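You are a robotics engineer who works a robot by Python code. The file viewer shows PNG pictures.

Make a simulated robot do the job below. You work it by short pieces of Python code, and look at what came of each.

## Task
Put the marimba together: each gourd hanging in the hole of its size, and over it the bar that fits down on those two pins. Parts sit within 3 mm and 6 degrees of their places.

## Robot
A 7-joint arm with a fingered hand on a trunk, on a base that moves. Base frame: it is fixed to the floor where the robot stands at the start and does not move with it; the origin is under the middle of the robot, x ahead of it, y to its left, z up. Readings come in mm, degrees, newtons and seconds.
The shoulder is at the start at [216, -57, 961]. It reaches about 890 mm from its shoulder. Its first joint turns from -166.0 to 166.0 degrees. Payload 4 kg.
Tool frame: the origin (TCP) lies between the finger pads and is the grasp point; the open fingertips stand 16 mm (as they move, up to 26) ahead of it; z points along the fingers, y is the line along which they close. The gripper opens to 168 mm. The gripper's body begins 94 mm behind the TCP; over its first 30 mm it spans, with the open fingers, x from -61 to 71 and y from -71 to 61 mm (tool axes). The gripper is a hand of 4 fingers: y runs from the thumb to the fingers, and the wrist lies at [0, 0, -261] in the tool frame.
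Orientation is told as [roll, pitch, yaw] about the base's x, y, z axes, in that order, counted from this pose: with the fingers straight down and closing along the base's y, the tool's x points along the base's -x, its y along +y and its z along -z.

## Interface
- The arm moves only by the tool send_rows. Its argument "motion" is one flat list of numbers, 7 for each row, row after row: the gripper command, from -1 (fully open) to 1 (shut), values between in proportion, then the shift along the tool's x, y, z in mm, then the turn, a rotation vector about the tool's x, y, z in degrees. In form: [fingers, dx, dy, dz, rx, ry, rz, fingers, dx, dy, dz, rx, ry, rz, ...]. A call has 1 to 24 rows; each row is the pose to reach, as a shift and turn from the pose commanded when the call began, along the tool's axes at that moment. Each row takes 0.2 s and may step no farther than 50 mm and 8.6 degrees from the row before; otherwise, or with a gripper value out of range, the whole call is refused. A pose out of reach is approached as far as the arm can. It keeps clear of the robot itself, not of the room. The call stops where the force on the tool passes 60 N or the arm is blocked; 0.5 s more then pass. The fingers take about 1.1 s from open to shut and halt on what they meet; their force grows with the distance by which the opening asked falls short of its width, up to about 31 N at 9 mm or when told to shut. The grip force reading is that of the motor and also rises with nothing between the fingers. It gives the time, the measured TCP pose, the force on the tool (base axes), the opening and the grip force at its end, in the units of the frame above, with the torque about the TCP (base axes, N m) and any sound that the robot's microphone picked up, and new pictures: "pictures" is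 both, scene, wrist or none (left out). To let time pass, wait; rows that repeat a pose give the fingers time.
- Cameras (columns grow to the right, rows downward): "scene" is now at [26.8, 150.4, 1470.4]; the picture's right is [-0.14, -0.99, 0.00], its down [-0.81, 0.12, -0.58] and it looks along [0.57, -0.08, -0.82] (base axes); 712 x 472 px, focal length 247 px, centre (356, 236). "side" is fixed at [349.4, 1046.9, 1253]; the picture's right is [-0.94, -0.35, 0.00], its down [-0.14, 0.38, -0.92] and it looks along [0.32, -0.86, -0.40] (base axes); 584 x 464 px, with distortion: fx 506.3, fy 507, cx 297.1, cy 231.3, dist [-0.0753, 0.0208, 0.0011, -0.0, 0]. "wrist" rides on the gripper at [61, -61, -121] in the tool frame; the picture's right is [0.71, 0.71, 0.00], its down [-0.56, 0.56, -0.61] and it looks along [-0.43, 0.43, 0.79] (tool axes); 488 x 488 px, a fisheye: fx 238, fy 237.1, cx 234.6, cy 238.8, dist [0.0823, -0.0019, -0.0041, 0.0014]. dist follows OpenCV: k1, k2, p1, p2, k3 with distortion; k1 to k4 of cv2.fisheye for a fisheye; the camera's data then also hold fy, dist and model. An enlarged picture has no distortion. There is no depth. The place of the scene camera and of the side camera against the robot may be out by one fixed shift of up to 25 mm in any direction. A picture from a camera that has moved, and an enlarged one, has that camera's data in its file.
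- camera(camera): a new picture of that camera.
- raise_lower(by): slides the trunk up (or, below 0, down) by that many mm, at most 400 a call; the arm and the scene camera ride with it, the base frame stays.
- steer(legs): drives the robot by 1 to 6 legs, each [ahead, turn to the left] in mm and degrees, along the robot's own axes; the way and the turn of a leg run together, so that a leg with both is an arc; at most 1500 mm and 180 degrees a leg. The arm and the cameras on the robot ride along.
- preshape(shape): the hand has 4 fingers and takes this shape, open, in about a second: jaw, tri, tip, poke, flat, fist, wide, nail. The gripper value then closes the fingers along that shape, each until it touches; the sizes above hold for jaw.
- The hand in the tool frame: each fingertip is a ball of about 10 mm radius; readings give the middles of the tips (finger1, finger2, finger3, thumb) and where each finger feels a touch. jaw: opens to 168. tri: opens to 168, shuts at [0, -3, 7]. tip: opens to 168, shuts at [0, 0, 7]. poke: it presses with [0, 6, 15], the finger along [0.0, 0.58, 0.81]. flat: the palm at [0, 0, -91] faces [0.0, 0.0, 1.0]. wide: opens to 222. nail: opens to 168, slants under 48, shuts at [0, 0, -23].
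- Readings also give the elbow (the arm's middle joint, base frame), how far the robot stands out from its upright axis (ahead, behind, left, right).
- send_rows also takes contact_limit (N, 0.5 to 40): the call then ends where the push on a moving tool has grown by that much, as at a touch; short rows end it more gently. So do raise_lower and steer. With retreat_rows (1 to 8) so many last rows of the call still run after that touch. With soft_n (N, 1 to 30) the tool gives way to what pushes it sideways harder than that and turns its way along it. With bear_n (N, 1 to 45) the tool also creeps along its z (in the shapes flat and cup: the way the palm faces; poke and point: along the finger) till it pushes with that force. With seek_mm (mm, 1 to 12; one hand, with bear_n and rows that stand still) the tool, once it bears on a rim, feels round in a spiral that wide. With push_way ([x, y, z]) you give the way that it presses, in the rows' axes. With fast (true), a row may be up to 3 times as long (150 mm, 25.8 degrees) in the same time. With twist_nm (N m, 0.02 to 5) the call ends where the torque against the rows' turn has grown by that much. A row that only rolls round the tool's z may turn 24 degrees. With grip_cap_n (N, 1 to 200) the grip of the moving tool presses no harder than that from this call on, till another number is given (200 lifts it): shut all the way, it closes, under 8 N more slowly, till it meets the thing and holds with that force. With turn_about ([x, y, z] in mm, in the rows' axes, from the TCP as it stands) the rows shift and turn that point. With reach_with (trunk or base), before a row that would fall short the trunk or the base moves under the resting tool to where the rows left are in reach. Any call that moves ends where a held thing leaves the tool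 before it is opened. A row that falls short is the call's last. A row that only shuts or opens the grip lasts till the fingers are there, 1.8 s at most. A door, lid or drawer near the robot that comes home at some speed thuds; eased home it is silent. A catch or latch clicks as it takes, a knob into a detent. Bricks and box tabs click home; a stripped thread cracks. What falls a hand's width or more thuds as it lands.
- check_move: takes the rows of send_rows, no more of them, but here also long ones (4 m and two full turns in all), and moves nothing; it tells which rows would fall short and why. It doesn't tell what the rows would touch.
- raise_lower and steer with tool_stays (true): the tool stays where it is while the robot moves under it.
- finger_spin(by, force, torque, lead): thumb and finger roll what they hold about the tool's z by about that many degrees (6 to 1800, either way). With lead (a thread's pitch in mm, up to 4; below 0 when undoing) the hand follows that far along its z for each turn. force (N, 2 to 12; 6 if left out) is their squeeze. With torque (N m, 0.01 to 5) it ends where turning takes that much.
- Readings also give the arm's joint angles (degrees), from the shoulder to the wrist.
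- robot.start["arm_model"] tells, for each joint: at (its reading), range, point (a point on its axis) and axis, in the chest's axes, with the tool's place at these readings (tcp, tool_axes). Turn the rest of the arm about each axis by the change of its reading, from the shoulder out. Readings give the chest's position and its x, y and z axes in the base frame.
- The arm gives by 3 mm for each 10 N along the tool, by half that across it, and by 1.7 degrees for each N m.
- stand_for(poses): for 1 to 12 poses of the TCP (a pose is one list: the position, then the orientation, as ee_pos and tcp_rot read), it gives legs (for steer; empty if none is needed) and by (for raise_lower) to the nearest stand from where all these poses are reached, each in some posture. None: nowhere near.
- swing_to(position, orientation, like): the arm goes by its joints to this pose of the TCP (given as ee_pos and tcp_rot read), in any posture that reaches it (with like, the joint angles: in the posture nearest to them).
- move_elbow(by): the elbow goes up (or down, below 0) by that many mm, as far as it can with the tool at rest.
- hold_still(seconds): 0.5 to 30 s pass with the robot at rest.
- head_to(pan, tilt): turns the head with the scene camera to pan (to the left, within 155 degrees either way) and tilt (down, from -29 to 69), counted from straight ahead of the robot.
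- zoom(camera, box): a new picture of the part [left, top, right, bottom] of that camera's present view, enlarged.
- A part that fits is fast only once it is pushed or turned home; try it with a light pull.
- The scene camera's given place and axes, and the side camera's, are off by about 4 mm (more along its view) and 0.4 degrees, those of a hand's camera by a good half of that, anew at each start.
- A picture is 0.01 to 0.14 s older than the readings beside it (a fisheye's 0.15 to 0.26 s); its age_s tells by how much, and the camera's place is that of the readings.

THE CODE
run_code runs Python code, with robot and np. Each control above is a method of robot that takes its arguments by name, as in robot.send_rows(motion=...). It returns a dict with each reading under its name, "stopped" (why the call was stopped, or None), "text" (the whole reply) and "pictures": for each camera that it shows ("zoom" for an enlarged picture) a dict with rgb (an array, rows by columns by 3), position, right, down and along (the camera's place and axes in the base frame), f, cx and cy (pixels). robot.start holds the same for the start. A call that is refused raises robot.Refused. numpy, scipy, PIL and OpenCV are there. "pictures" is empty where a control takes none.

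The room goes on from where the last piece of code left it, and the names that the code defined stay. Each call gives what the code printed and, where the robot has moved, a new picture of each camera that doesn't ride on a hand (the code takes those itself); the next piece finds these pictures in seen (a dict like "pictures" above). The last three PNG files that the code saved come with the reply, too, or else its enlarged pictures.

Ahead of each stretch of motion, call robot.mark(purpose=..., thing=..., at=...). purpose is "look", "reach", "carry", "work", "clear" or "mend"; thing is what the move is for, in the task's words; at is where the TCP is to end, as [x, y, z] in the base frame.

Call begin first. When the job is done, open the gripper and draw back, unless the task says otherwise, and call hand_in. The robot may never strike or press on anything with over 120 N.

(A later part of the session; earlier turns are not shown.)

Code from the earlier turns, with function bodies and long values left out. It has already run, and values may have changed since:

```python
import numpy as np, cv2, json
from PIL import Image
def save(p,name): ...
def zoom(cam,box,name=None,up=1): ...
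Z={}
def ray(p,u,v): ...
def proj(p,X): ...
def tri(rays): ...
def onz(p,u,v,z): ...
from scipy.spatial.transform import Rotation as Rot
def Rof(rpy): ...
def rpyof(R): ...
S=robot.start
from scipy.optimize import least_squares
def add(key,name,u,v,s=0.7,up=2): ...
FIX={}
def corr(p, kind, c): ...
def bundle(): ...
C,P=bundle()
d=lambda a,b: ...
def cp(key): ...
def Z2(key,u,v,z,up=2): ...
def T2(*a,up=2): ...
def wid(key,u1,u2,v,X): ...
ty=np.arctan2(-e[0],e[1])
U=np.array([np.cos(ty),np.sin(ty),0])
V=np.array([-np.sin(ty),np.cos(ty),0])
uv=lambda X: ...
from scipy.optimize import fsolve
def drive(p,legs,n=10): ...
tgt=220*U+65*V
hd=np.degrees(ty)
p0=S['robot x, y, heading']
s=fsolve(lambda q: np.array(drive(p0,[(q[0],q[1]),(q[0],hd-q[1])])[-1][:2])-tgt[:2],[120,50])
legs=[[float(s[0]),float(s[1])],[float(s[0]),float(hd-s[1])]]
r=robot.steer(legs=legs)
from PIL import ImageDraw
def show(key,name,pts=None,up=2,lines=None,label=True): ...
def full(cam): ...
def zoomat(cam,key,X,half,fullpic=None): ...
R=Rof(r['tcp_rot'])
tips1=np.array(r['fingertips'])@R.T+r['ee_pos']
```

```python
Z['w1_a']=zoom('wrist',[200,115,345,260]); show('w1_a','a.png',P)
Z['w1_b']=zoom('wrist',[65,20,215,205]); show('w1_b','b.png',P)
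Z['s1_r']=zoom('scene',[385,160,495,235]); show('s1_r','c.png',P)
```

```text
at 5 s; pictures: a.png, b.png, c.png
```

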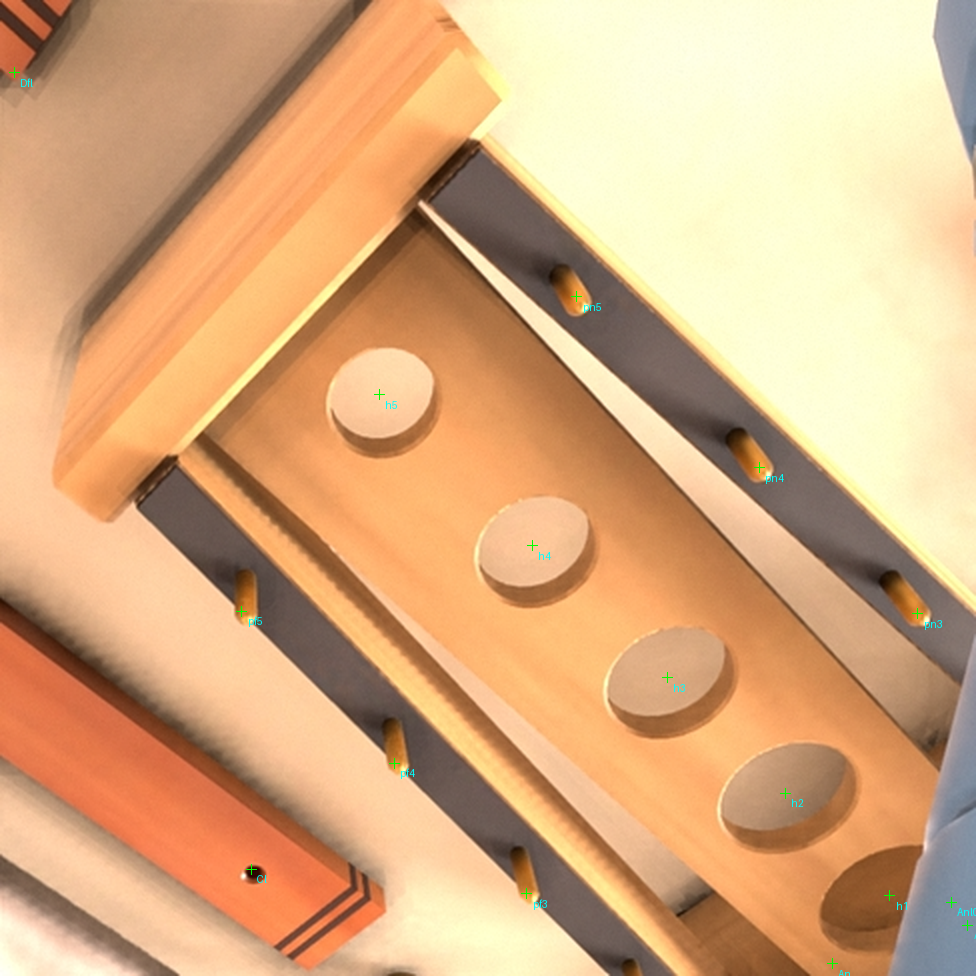

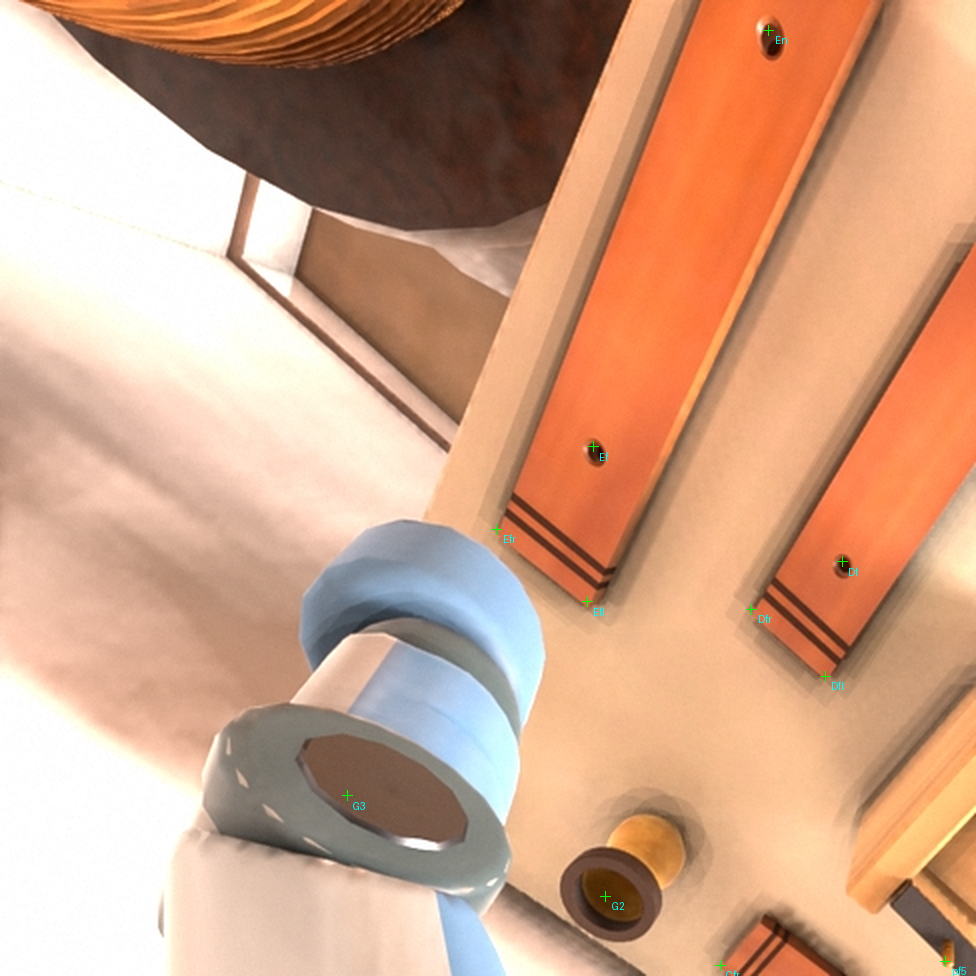

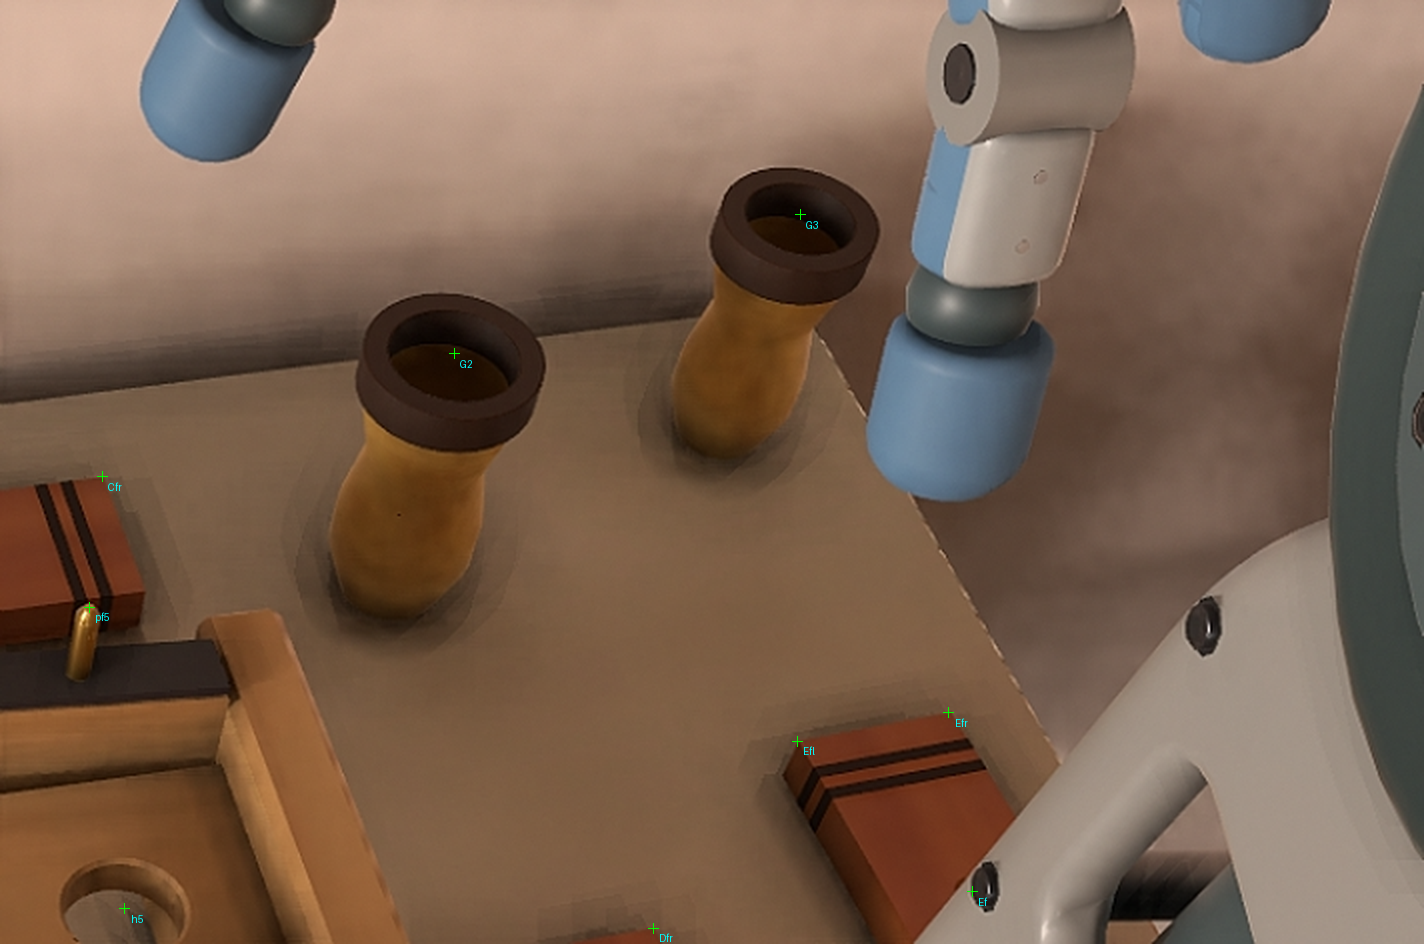

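```python
for n,q in dict(h5=(384,402),h4=(537,551),h3=(669,682),h2=(788,796),Cl=(253,874),Dfl=(19,79),pn5=(581,307),pn4=(766,475),pn3=(923,620),pf5=(247,621),pf4=(399,771),pf3=(530,900)).items(): add('w1_a',n,*q,1.0)
for n,q in dict(En=(769,38),Ef=(595,451),Df=(843,565),G2=(610,895),Efr=(499,533),Efl=(592,606),Dfr=(755,614),Dfl=(828,681)).items(): add('w1_b',n,*q,1.0)
for n,q in dict(G2=(454,356),G3=(798,217),Cfr=(103,479),Efr=(948,714),Efl=(798,743),h5=(125,910)).items(): add('s1_r',n,*q,1.0)
for n,q in dict(G4=(224,73),Cl=(594,197),Cr=(1036,137),h1=(196,609),h2=(456,572),h3=(711,536),h4=(961,500),h5=(1207,464),pf1=(149,254),pf2=(408,237),pf3=(666,219),pf4=(920,202),pf5=(1173,184),pn1=(184,777),pn2=(475,713),pn3=(756,651),pn4=(1028,591),pn5=(1293,531)).items(): add('s1_frame',n,*q,1.0)
for i,q in enumerate([(945,630),(523,673),(227,615),(626,577)]):
    FIX[f'tipb{i}']=(tips1[i],1.0); add('d1_hand',f'tipb{i}',*q,2)
C,P=bundle()
for k in C: print(k,np.round(C[k],2).tolist())
for n in P:
    if len(n)<=3: print(n,P[n])
print('wall foot',uv(Z2('w1_b',297,278,0)),uv(Z2('w1_b',459,423,0)),[uv(Z2('w1_b',228,258,z)) for z in (80,100)],[uv(Z2('w1_b',447,456,z)) for z in (80,100)])
```

```text
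rms 0.4702632013901583
sh [-3.68, 18.76, -3.8]
scene [0.57, -6.7, 2.03, 0.1, 0.22, -0.26]
side [0.85, 1.95, 0.88, 0.25, -0.28, 0.04]
wrist [-0.15, -0.15, 3.34, -0.24, -0.08, -0.22]
Af [771.  568.8 773.9]
Afl [817.2 602.9 773.7]
Afr [827.7 556.4 773.6]
An [640.  540.6 773.9]
Anl [582.9 552.6 773.8]
Bfl [417.8 499.9 773.5]
Bfr [465.2 305.8 773.7]
Bl [405.  451.2 774.1]
Bnl [371.5 488.6 773.8]
Br [431.7 342.5 773.8]
Cfr [888.4 151.7 773.7]
Cl [823.  345.  773.9]
Cr [853.3 202.5 773.9]
Df [668.1  20.4 773.7]
Dfl [709.   55.7 773.8]
Dfr [720.5   9.  773.8]
Dn [548.7  -9.8 773.6]
Dnl [496.2   1.9 773.8]
Dnr [507.5 -44.1 773.8]
Ef [736.3 -82.6 773.7]
Efl [789.  -43.5 773.9]
Efr [801.5 -89.9 773.8]
En [ 585.6 -122.7  773.6]
Enl [ 520.  -114.2  773.8]
Enr [ 532.  -160.6  774. ]
G1 [487.9 550.1 860.6]
G2 [861.5  63.7 853.4]
G3 [931.5 -48.5 846.4]
G4 [813.7 453.2 836.7]
G5 [389.6 539.9 828.5]
h1 [606.6 428.8 857.6]
h2 [619.9 364.1 857.4]
h3 [633.5 299.3 857.4]
h4 [647.  234.4 857.5]
h5 [660.5 169.5 857.6]
pf1 [682.7 444.1 905.9]
pf2 [690.8 378.7 906. ]
pf3 [698.9 312.9 906. ]
pf4 [707.1 247.1 906. ]
pf5 [715.2 181.2 906.1]
pn1 [530.  412.9 906. ]
pn2 [548.8 349.1 906. ]
pn3 [567.4 285.7 906. ]
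pn4 [586.3 222.2 906. ]
pn5 [605.3 158.4 905.9]
wall foot [ 970.6 -762.4    0. ] [ 966.7 -577.7    0. ] [array([ 981.6, -776.7,   80. ]), array([ 975.1, -765. ,  100. ])] [array([ 982.7, -544.9,   80. ]), array([ 976.2, -537.2,  100. ])]
at 5 s; pictures: none, as the robot has not moved
```

```python
from scipy.spatial.transform import Slerp
ST={'r':r,'pos':np.array(r['ee_pos'],float),'R':Rof(r['tcp_rot']),'g':-1.0}
def gof(w): return float(np.clip(1-2*w/168,-1,1))
def Ry(yaw): return Rof([0,0,yaw])
def plan(way,R1=None,w=None,vmax=42,blend=35,rot=(0,1),gr=(0,1),n=None,g=None,amax=16):
    pts=[ST['pos']]+[np.array(p,float) for p in way]
    dense=[pts[0]]
    for i in range(1,len(pts)-1):
        a,b,c=pts[i-1:i+2]; l1=np.linalg.norm(b-a); l2=np.linalg.norm(c-b)
        bl=blend[i-1] if hasattr(blend,'__len__') else blend
        p1=b+(a-b)*min(bl/l1,.5); p2=b+(c-b)*min(bl/l2,.5)
        for t in np.linspace(0,1,15): dense.append((1-t)**2*p1+2*t*(1-t)*b+t*t*p2)
    dense.append(pts[-1]); dense=np.array(dense)
    s=np.r_[0,np.cumsum(np.linalg.norm(np.diff(dense,axis=0),axis=1))]; L=s[-1]
    R1=ST['R'] if R1 is None else R1
    rv=Rot.from_matrix(ST['R'].T@R1).as_rotvec(); g1=g if g is not None else (ST['g'] if w is None else gof(w))
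    def ramp(t,ab):
        x=np.clip((t-ab[0])/(ab[1]-ab[0]),0,1); return .6*x+.4*x*x*(3-2*x)
    for N in ([n] if n else range(1,49)):
        k=np.arange(N); st=np.minimum(np.minimum((k+.6)*amax,(N-k-.5)*amax*.8),vmax)
        if not n and st.sum()<L: continue
        f=np.cumsum(st)/st.sum(); t=(k+1)/N
        fr=ramp(t,rot)
        if n or np.max(np.diff(np.r_[0,fr]))*np.degrees(np.linalg.norm(rv))<=8.3: break
    out=[]
    for i in range(N):
        p=np.array([np.interp(f[i]*L,s,dense[:,j]) for j in range(3)])
        out.append((p,ST['R']@Rot.from_rotvec(rv*fr[i]).as_matrix(),ST['g']+(g1-ST['g'])*ramp(t[i],gr)))
    return out
def rows(pl):
    m=[]
    for p,R,g in pl: m+=[float(g)]+list(map(float,ST['R'].T@(p-ST['pos'])))+list(map(float,np.degrees(Rot.from_matrix(ST['R'].T@R).as_rotvec())))
    return m
def brief(r):
    print({k:r[k] for k in r if k in('stopped','time_s','ee_pos','tcp_rot','wrist_force','ft_torque','width','gripper_force','fingertips','joint angles','trunk travel left (down, up)')})
    known=('time_s','ee_pos','tcp_rot','wrist_force','ft_torque','width','gripper_force','shape','fingertips','joint angles','elbow','trunk travel','robot x','stands out','chest','head pan')
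    for l in r['text'].split('\n'):
        if not l.startswith(known): print('  >',l)
def run(pl,**kw):
    for i in range(0,len(pl),24):
        part=pl[i:i+24]; r=robot.send_rows(motion=rows(part),**kw); ST['r']=r; ST['g']=part[-1][2]
        if r['stopped'] or 'bear_n' in kw or 'soft_n' in kw:
            ST['pos']=np.array(r['ee_pos'],float); ST['R']=Rof(r['tcp_rot'])
            if r['stopped']: break
        else: ST['pos'],ST['R']=part[-1][:2]
    brief(r); print('off',np.array(r['ee_pos'])-pl[-1][0]); return r
def check(pl): print(len(pl),'rows',robot.check_move(motion=rows(pl[:24]))['text'])
YAW=-33.3
G=P['G2']
pl=plan([G+[-25,-5,125],G+[0,0,42]],Ry(YAW),w=80,blend=60,rot=(0,.85),gr=(0,.8))
check(pl)
```

```text
11 rows every row is in reach
fingertips at the last pose, as now bent (base frame): [[784.0, 116.0, 889.0], [913.0, 142.0, 889.0], [939.0, 14.0, 889.0], [811.0, -13.0, 889.0]]
at 5 s; pictures: scene, side
```

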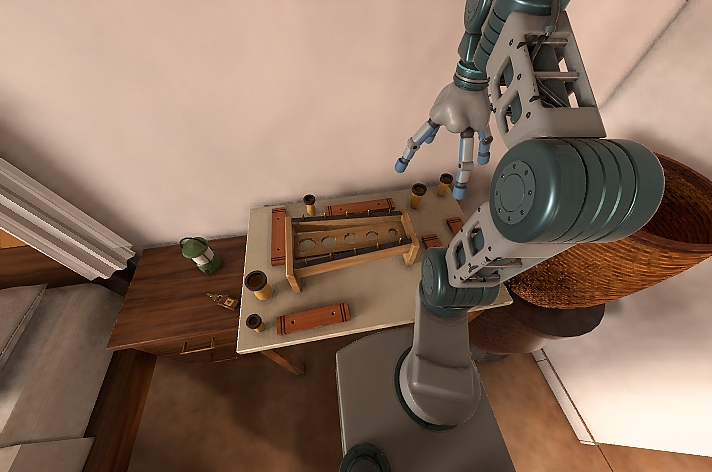

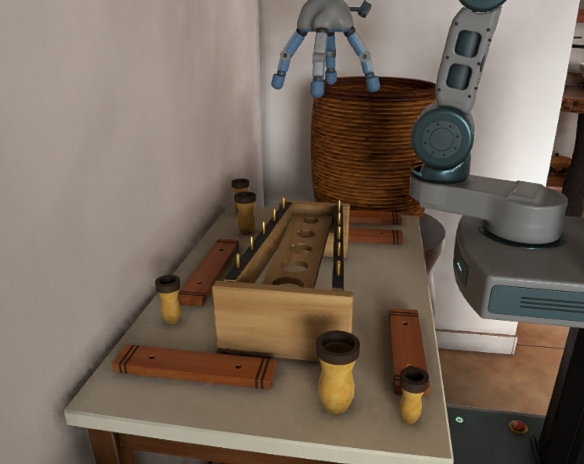

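```python
robot.mark(purpose='reach',thing='second-largest gourd',at=(G+[0,0,2]).tolist())
r=run(pl)
def circ(c,rad,n=48,R=np.eye(3)):
    t=np.linspace(0,2*np.pi,n); return np.array(c)+np.stack([rad*np.cos(t),rad*np.sin(t),0*t],1)@R.T
GR={1:27.7,2:25.2,3:22.7,4:20.1,5:17.6}
def tipsof(r): return np.array(r['fingertips'])@Rof(r['tcp_rot']).T+r['ee_pos']
zoomat('wrist','w2',circ(G,GR[2]),25); show('w2','a.png',{'G2':G},lines=[circ(G,GR[2])])
zoomat('side','d2',np.array([G+[0,0,-40],G+[0,0,330]]),25); show('d2','b.png',{f't{i}':t for i,t in enumerate(tipsof(r))})
Z['w2f']=full('wrist'); show('w2f','c.png',P,label=False)
```

```text
{'stopped': None, 'time_s': 7.0, 'ee_pos': [861.8, 63.9, 896.0], 'tcp_rot': [0.0, 0.3, -33.3], 'wrist_force': [0.2, 0.1, 0.8], 'ft_torque': [-0.02, -0.03, -0.01], 'width': 80.2, 'gripper_force': 0.0, 'fingertips': [[48.8, -0.5, 6.5], [0.1, 49.3, 6.6], [-48.9, 0.4, 6.6], [0.6, -50.5, 6.5]], 'joint angles': [15.6, -1.4, 30.5, 85.3, -0.3, 64.5, -60.9], 'trunk travel left (down, up)': [-525.0, 65.0]}
  > joints allow a turn about the tool's z of: [240.0, -120.0]
off [0.3 0.2 0.6]
at 7 s; pictures: scene, side, a.png, b.png, c.png
```

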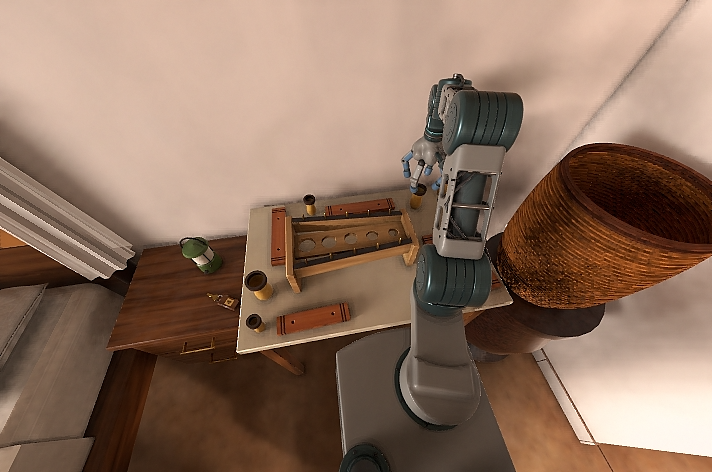

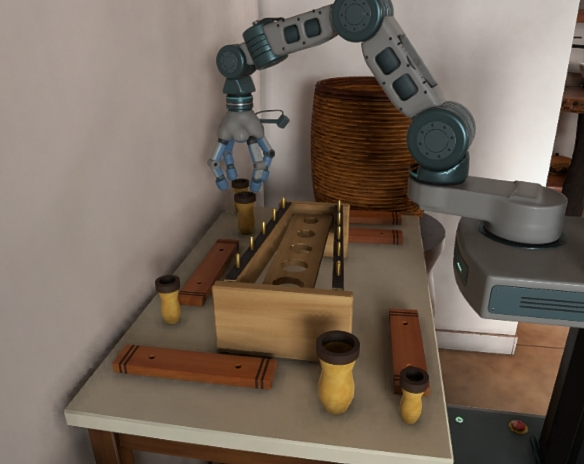

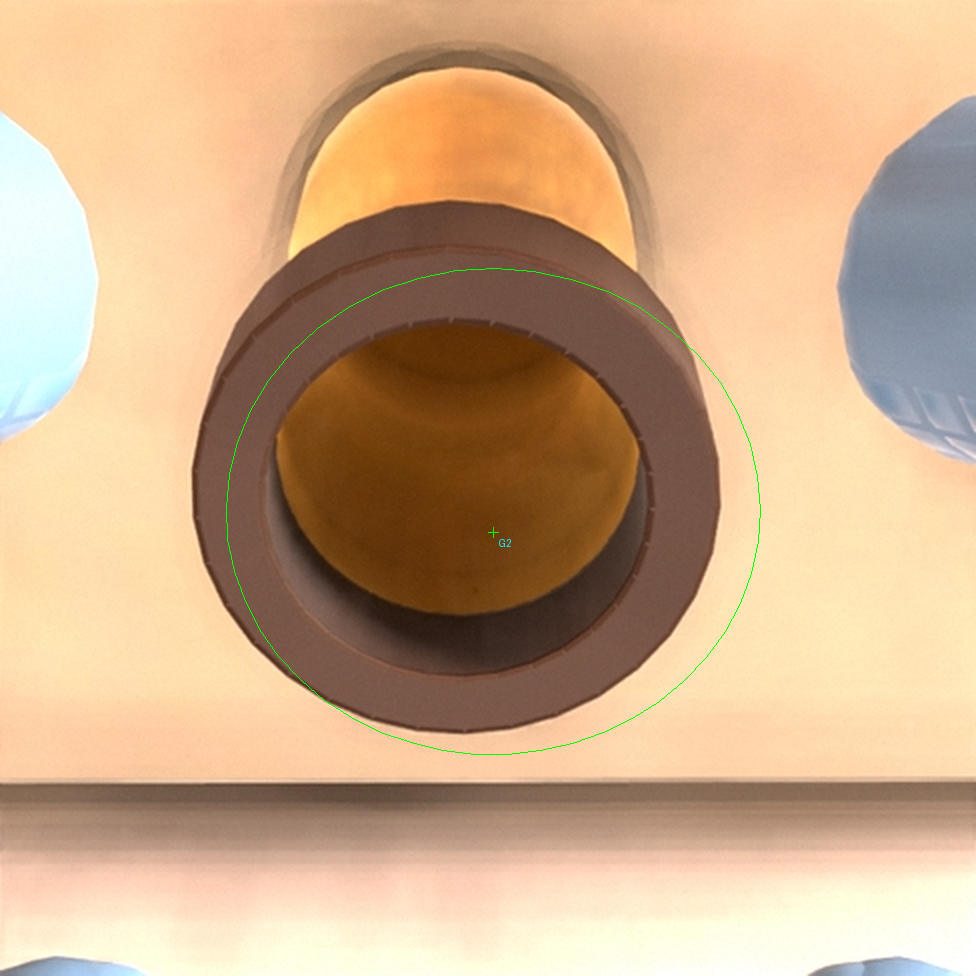

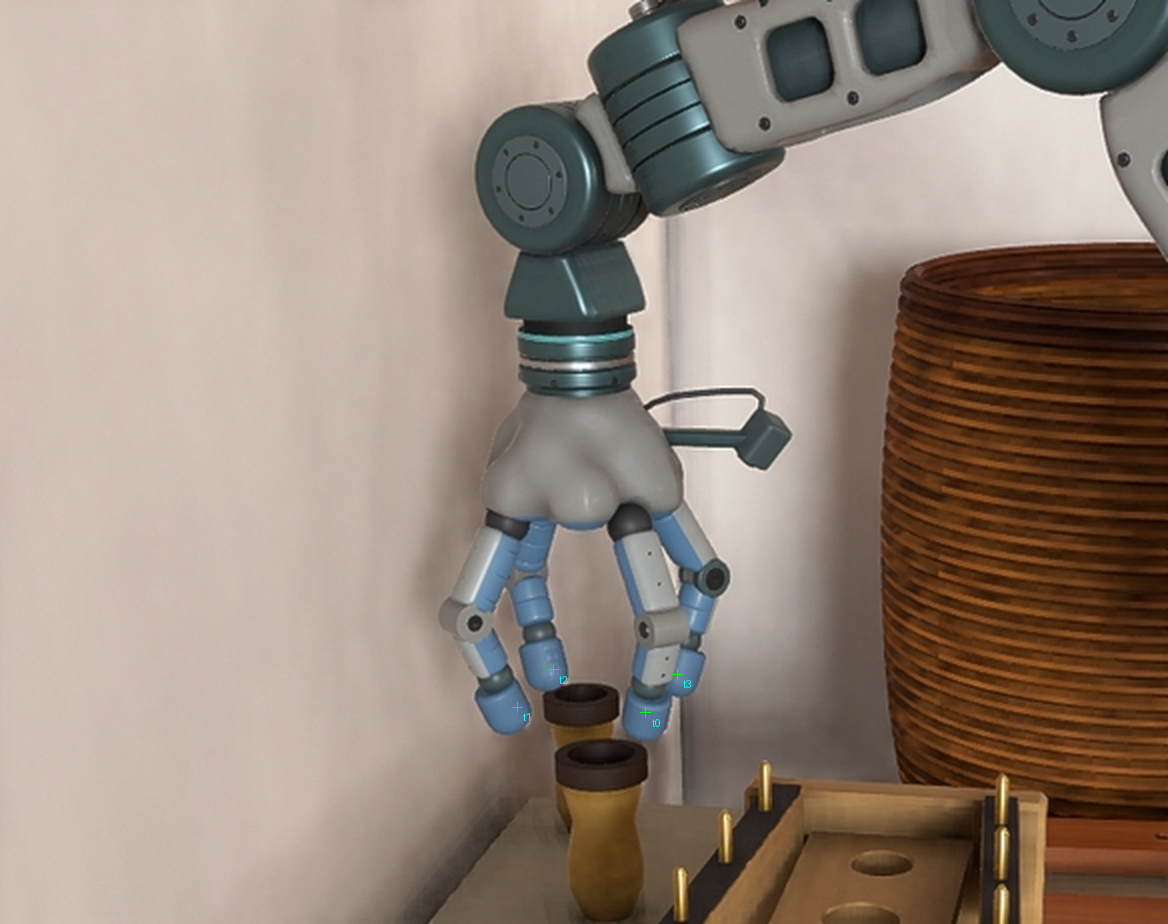

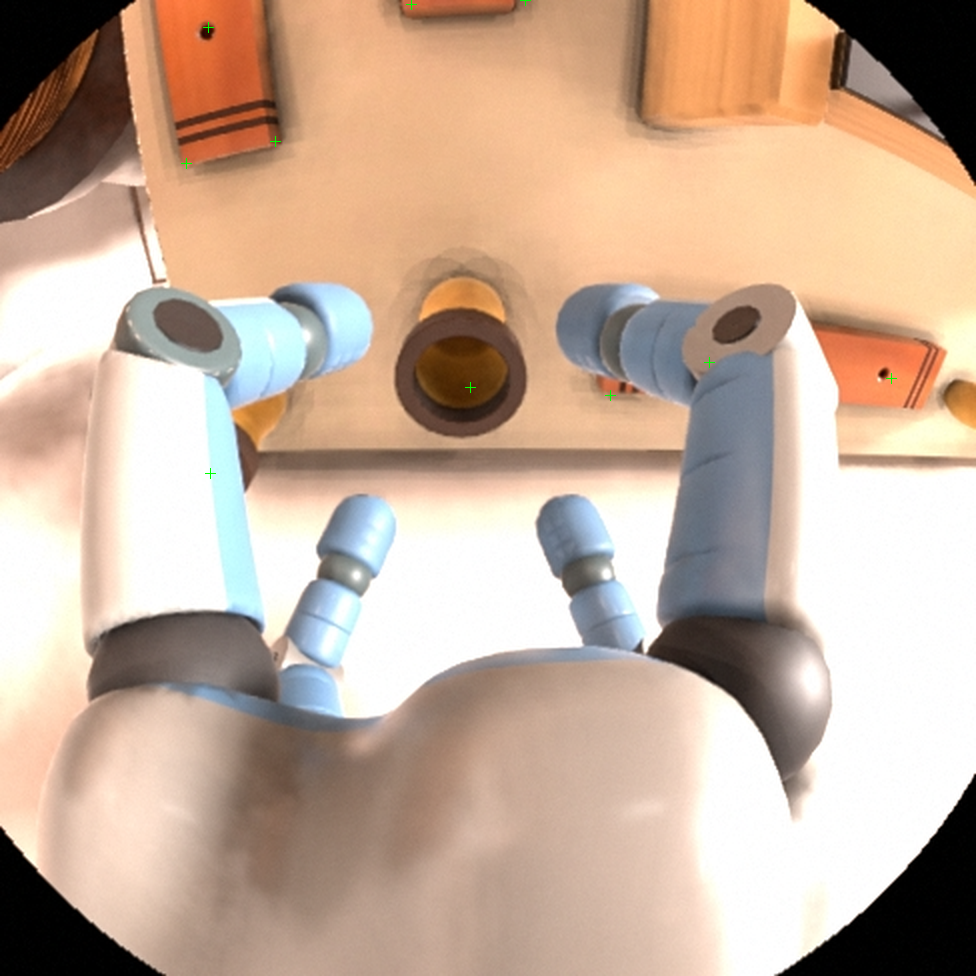

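```python
from scipy import ndimage as ndi
def edgefit(views,model,x0,sig,search=(30,15,8,4,3),verbose=True):
    # views: keys; model(x,cam)-> list of polylines (3D); returns x
    x=np.array(x0,float); ims={k:ndi.gaussian_filter(np.log(Z[k]['rgb'].astype(float)+25),(1,1,0)) for k in views}; cams={k:cp(k) for k in views}
    for s in search:
        data=[]
        for k in views:
            im=ims[k]; H,W=im.shape[:2]
            for li,L in enumerate(model(x,cams[k])):
                q=proj(cams[k],L); t=np.gradient(q,axis=0); nn=np.stack([t[:,1],-t[:,0]],1); nn/=np.linalg.norm(nn,axis=1)[:,None]+1e-9
                o=np.arange(-s-1,s+1.01,.25); pp=q[:,None]+o[None,:,None]*nn[:,None]
                val=np.stack([ndi.map_coordinates(im[...,c],[pp[...,1]-PX,pp[...,0]-PX],order=1,mode='nearest') for c in range(3)],-1)
                g=np.linalg.norm(val[:,8:]-val[:,:-8],axis=2); oo=o[4:-4]; g2=g*np.exp(-.5*(oo/(s*1.0))**2)
                j=g2.argmax(1); gm=g[np.arange(len(j)),j]
                ok=(gm>.06)&(q[:,0]>2)&(q[:,0]<W-2)&(q[:,1]>2)&(q[:,1]<H-2)&(j>0)&(j<len(oo)-1)
                data.append((k,li,q+oo[j][:,None]*nn,nn,ok))
        def res(y):
            M={k:model(y,cams[k]) for k in views}
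            return np.concatenate([((proj(cams[k],M[k][li])-e)*nn).sum(1)[ok] for k,li,e,nn,ok in data]+[(y-x0)/np.array(sig)])
        so=least_squares(res,x,loss='cauchy',f_scale=max(.7,s/6)); x=so.x
    if verbose: print('fit',np.round(x,2).tolist(),'n',len(so.fun),'med',round(float(np.median(np.abs(so.fun))),2))
    return x
PX=0.0
def arc(c,rad,a0,a1,n=24,R=np.eye(3)):
    t=np.radians(np.linspace(a0,a1,n)); return np.array(c)+np.stack([rad*np.cos(t),rad*np.sin(t),0*t],1)@R.T
def collar(x,cam):
    # x: centre of top (3), outer r, inner r, height
    c=x[:3]; dd=cam['position']-c; a=np.degrees(np.arctan2(dd[1],dd[0]))
    return [arc(c,x[3],a+95,a+265,36),arc(c-[0,0,x[5]],x[3],a-70,a+70,28),arc(c,x[4],a-60,a+60,20)]
x=edgefit(['w2'],collar,np.r_[G+[-3,-4,0],25.2,18.6,13],[10,10,10,.1,2,2],search=(10,6,4,3))
show('w2','a.png',{'G2':x[:3]},lines=collar(x,cp('w2')))
x=edgefit(['w2'],collar,np.r_[G+[-3,-4,0],25.2,18.6,13],[10,10,.05,2,2,2],search=(10,6,4,3))
Z['w2t']=zoom('wrist',[115,120,355,360]); 
T=tipsof(r); 
def sph(c,rad,cam):
    dd=cam['position']-c; dd/=np.linalg.norm(dd); e1=np.cross(dd,[0,0,1.]); e1/=np.linalg.norm(e1); e2=np.cross(dd,e1); return circ(c,rad,R=np.stack([e1,e2,dd],1))
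show('w2t','b.png',{f't{i}':t for i,t in enumerate(T)},lines=[sph(t,10,cp('w2t')) for t in T])
```

```text
fit [861.46, 60.1, 850.49, 25.2, 18.91, 12.86] n 90 med 0.15
fit [860.03, 59.86, 853.42, 24.74, 18.57, 12.7] n 90 med 0.21
at 7 s; pictures: a.png, b.png
```

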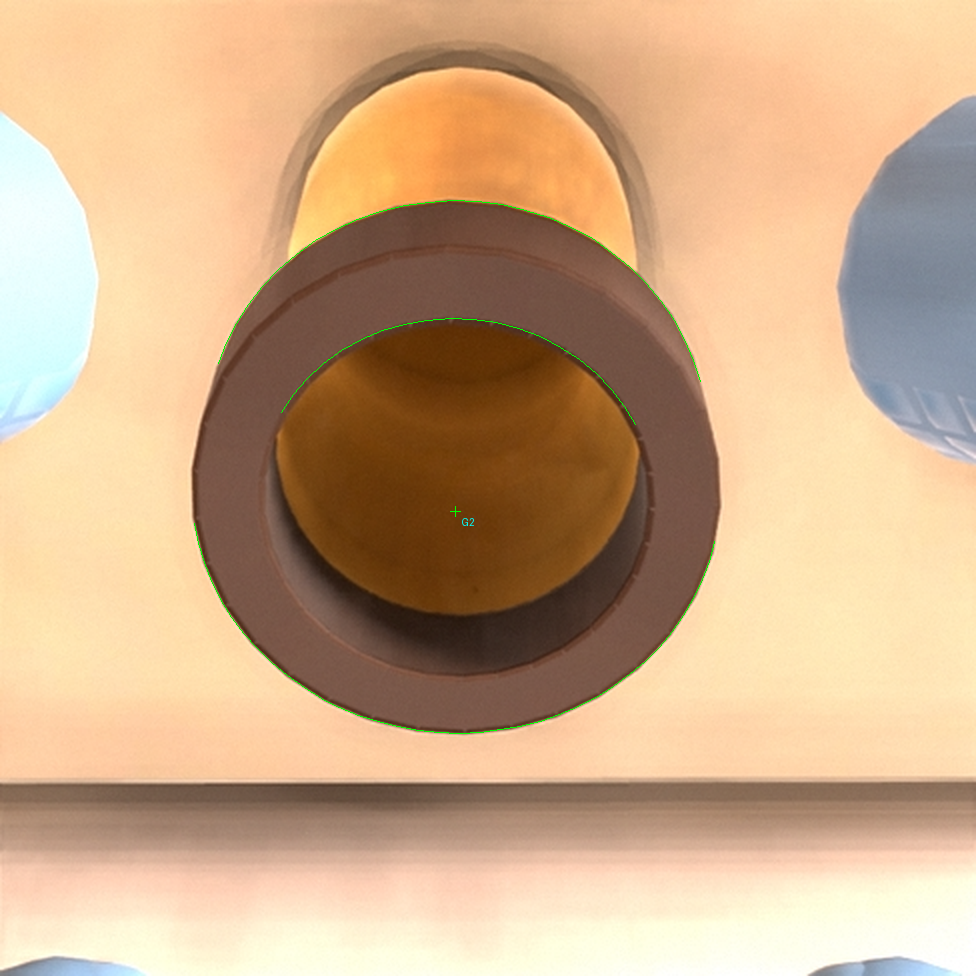

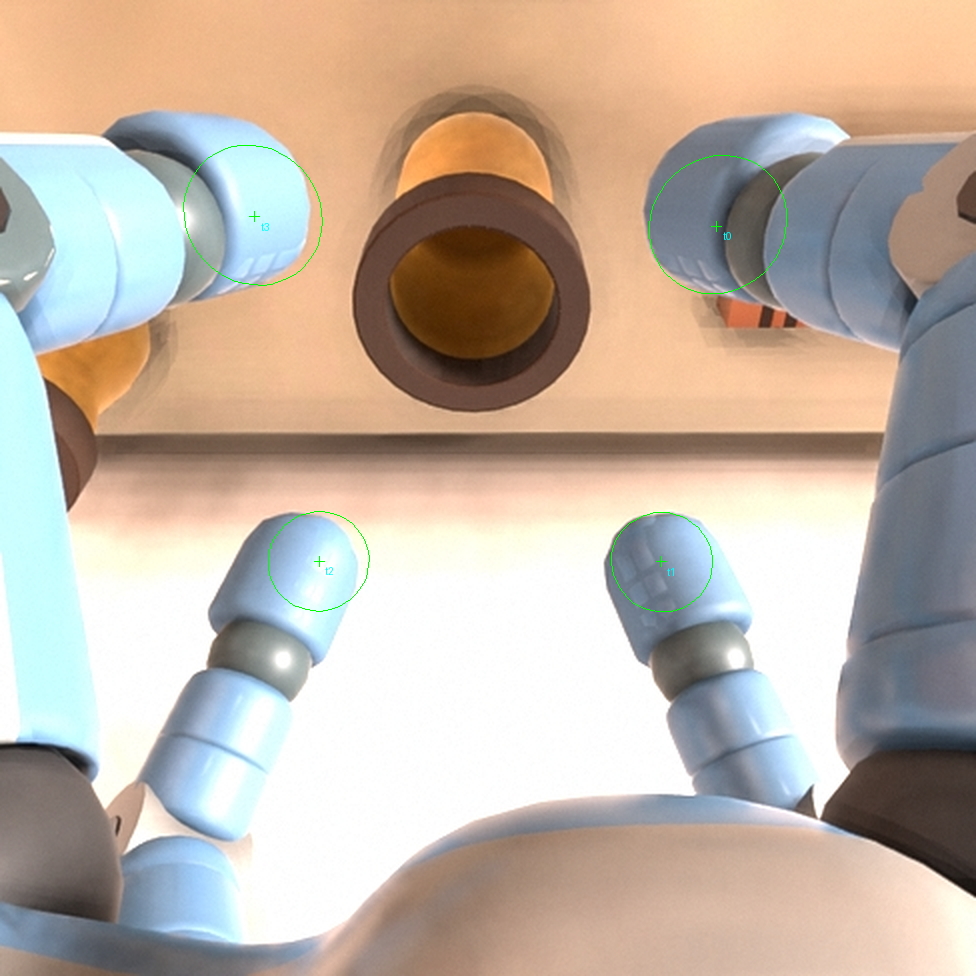

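```python
tg=np.array([860.0,61.2,853.8])
pl=plan([tg],w=68,vmax=20,amax=9)
pl+= [(tg,pl[-1][1],1.0)]
r=run(pl,grip_cap_n=10)
def held(key,k,r,dz=-2):
    c=np.array(r['ee_pos'])+[0,0,dz]
    zoomat('wrist',key,circ(c,GR[k]),25)
    return c
c=held('w3',2,r); T=tipsof(r)
show('w3','a.png',{f't{i}':t for i,t in enumerate(T)},lines=[sph(t,10,cp('w3')) for t in T]+[circ(c,25.2)])
zoomat('side','d3',np.array([c+[0,0,-100],c+[0,0,100]]),25); show('d3','b.png',{f't{i}':t for i,t in enumerate(T)})
```

```text
{'stopped': None, 'time_s': 9.8, 'ee_pos': [859.9, 63.7, 852.7], 'tcp_rot': [0.0, 0.3, -33.3], 'wrist_force': [-0.9, 0.5, -0.6], 'ft_torque': [0.0, -0.01, -0.02], 'width': 44.9, 'gripper_force': 9.9, 'fingertips': [[32.6, -0.6, 7.0], [0.8, 33.2, 6.6], [-33.2, -0.2, 6.9], [-0.8, -31.1, 6.6]], 'joint angles': [15.8, -1.5, 33.4, 89.4, -0.3, 57.3, -61.1], 'trunk travel left (down, up)': [-525.0, 65.0]}
  > touch: [[25.3, 0.0, 5.5], [-0.7, 25.3, 7.5], [-25.8, 1.2, 7.1], [-2.4, -25.7, 7.6]]
  > joints allow a turn about the tool's z of: [240.0, -120.0]
off [-0.1  2.5 -1.1]
at 10 s; pictures: scene, side, a.png, b.png
```

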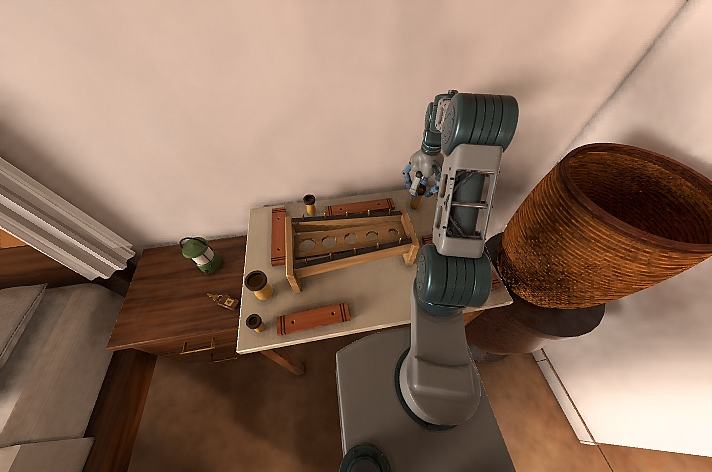

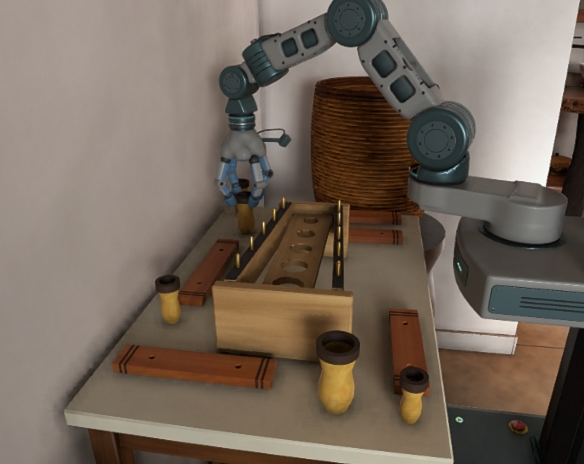

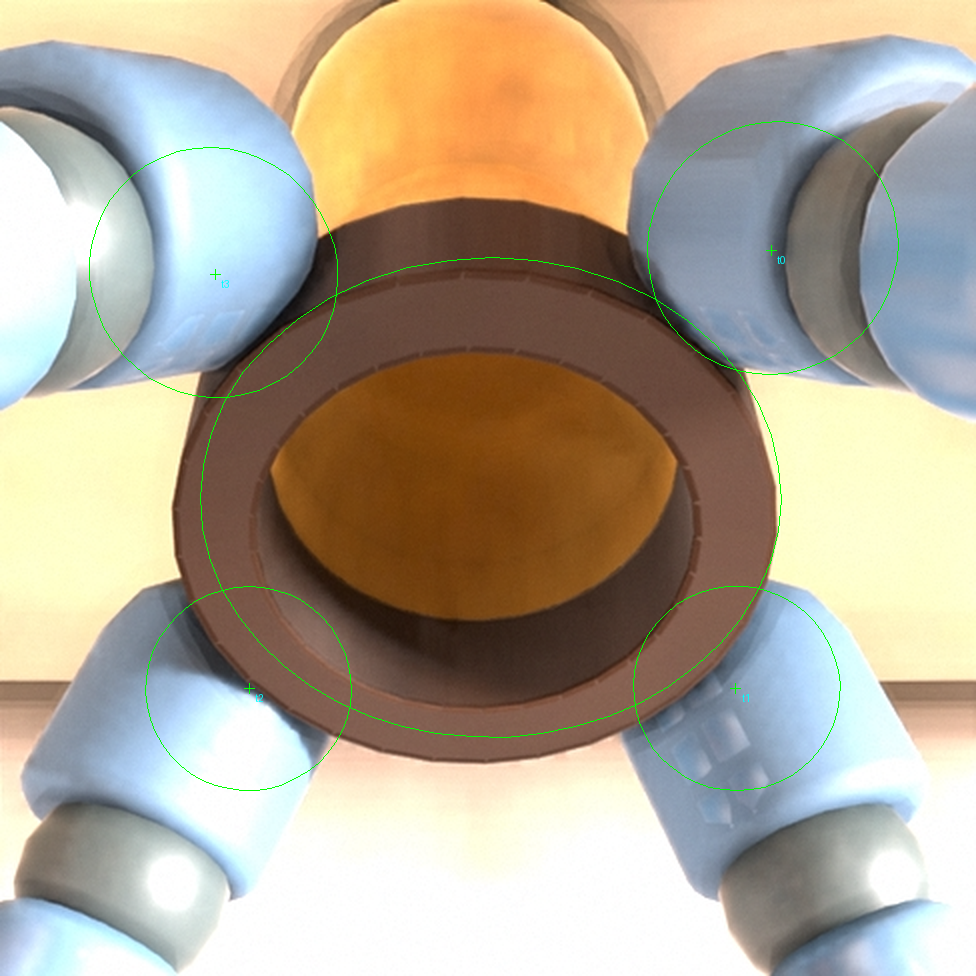

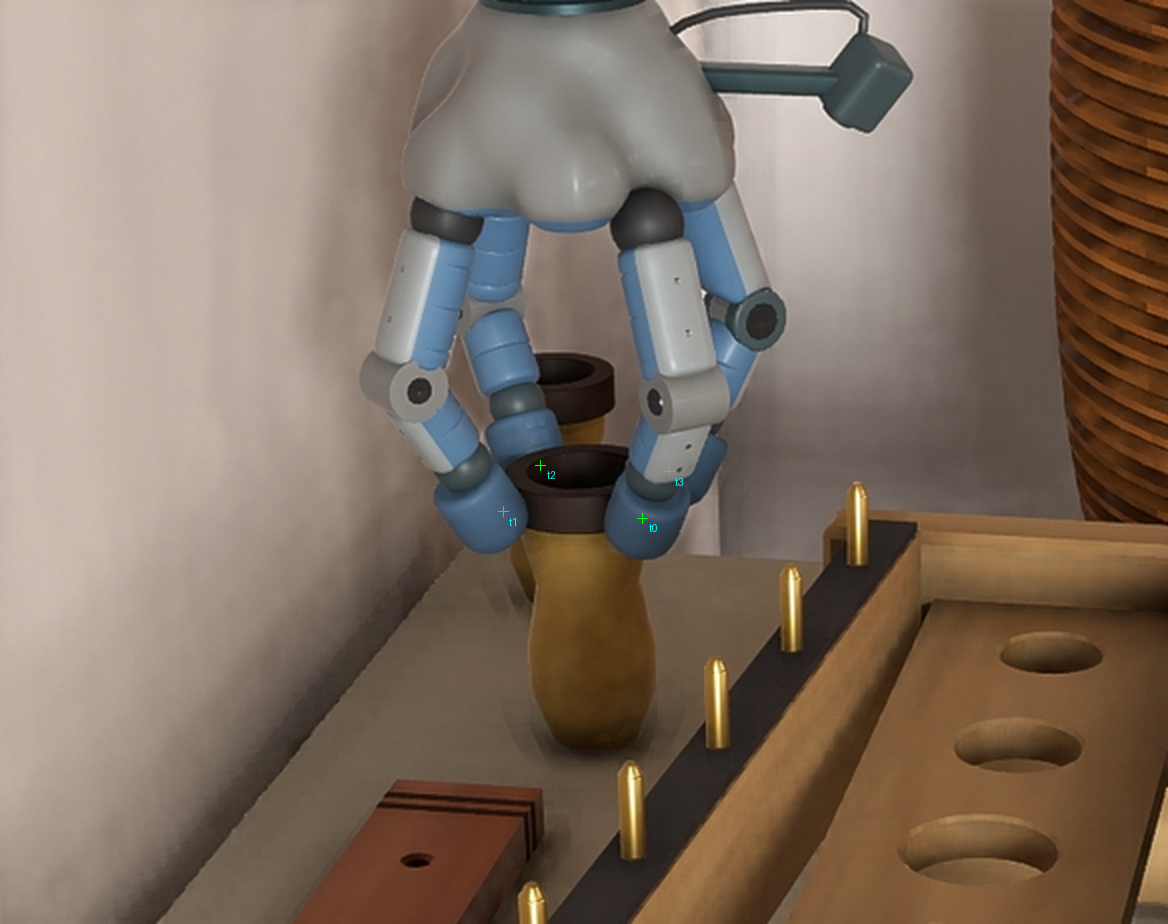

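```python
def collar2(x,cam):
    c=x[:3]; dd=cam['position']-c; a=np.degrees(np.arctan2(dd[1],dd[0]))
    return [arc(c,x[3],a+95,a+265,36),arc(c-[0,0,x[5]],x[3],a-25,a+25,14),arc(c,x[4],a-60,a+60,20)]
x=edgefit(['w3'],collar2,np.r_[c+[0,-1,2],25.2,18.9,12.9],[10,10,10,.1,.2,.2],search=(12,6,4,3))
print('in tool',Rof(r['tcp_rot']).T@(x[:3]-r['ee_pos']))
H=P['h2']
hov=H+[0,0,95+14]
robot.mark(purpose='carry',thing='second-largest gourd',at=(H+[0,0,18]).tolist())
p0=ST['pos']
pl=plan([p0+[-4,0,150],np.r_[(p0[:2]*.6+H[:2]*.4),1035],np.r_[H[:2],1035],hov],blend=[70,60,45])
for p,_,_ in pl: print(uv(p),end=' ')
r=run(pl)
zoomat('wrist','w4',np.array([H,ST['pos']]),45); show('w4','a.png',P,lines=[circ(H,23)])
zoomat('side','d4',np.array([H,ST['pos']]),30); show('d4','b.png',P,lines=[circ(H,23)])
zoomat('scene','s4',np.array([H,ST['pos']]),25); show('s4','c.png',P,lines=[circ(H,23)])
```

```text
fit [858.56, 61.9, 856.2, 25.21, 18.12, 12.86] n 75 med 0.29
in tool [ 0.2 -2.2 -3.5]
[ 855.2 -107.5  863. ] [ 854.6 -107.4  887.5] [ 853.5 -107.2  927.3] [ 850.4 -102.6  966.9] [840.  -82.6 999.5] [ 824.   -50.3 1016.5] [ 806.8  -14.9 1024.7] [ 789.2   20.7 1030.8] [ 771.2   56.4 1034.2] [ 753.    92.2 1035. ] [ 734.6  128.  1035. ] [ 716.3  163.7 1035. ] [ 697.9  199.5 1034.9] [ 681.5  231.5 1020.4] [679.  236.4 990.9] [679.  236.4 972.5] [679.  236.4 966.4] {'stopped': 'stopped in row 8: the held thing left the tool; the commanded pose is now the measured one', 'time_s': 11.8, 'ee_pos': [812.5, 119.1, 1019.1], 'tcp_rot': [0.2, -0.2, -33.3], 'wrist_force': [-0.3, 1.4, 0.2], 'ft_torque': [-0.04, -0.01, -0.01], 'width': 26.2, 'gripper_force': 0.0, 'fingertips': [[22.2, 0.2, 7.2], [-0.1, 22.9, 8.3], [-21.7, -0.6, 7.2], [0.0, -22.7, 6.5]], 'joint angles': [11.6, -3.2, 13.1, 85.6, -0.7,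 81.1, -54.8], 'trunk travel left (down, up)': [-525.0, 65.0]}
  > joints allow a turn about the tool's z of: [310.0, -120.0]
  > heard: thud
  > stopped in row 8: the held thing left the tool; the commanded pose is now the measured one
off [ 192.6 -245.    52.7]
at 13 s; pictures: scene, side, a.png, b.png, c.png
```

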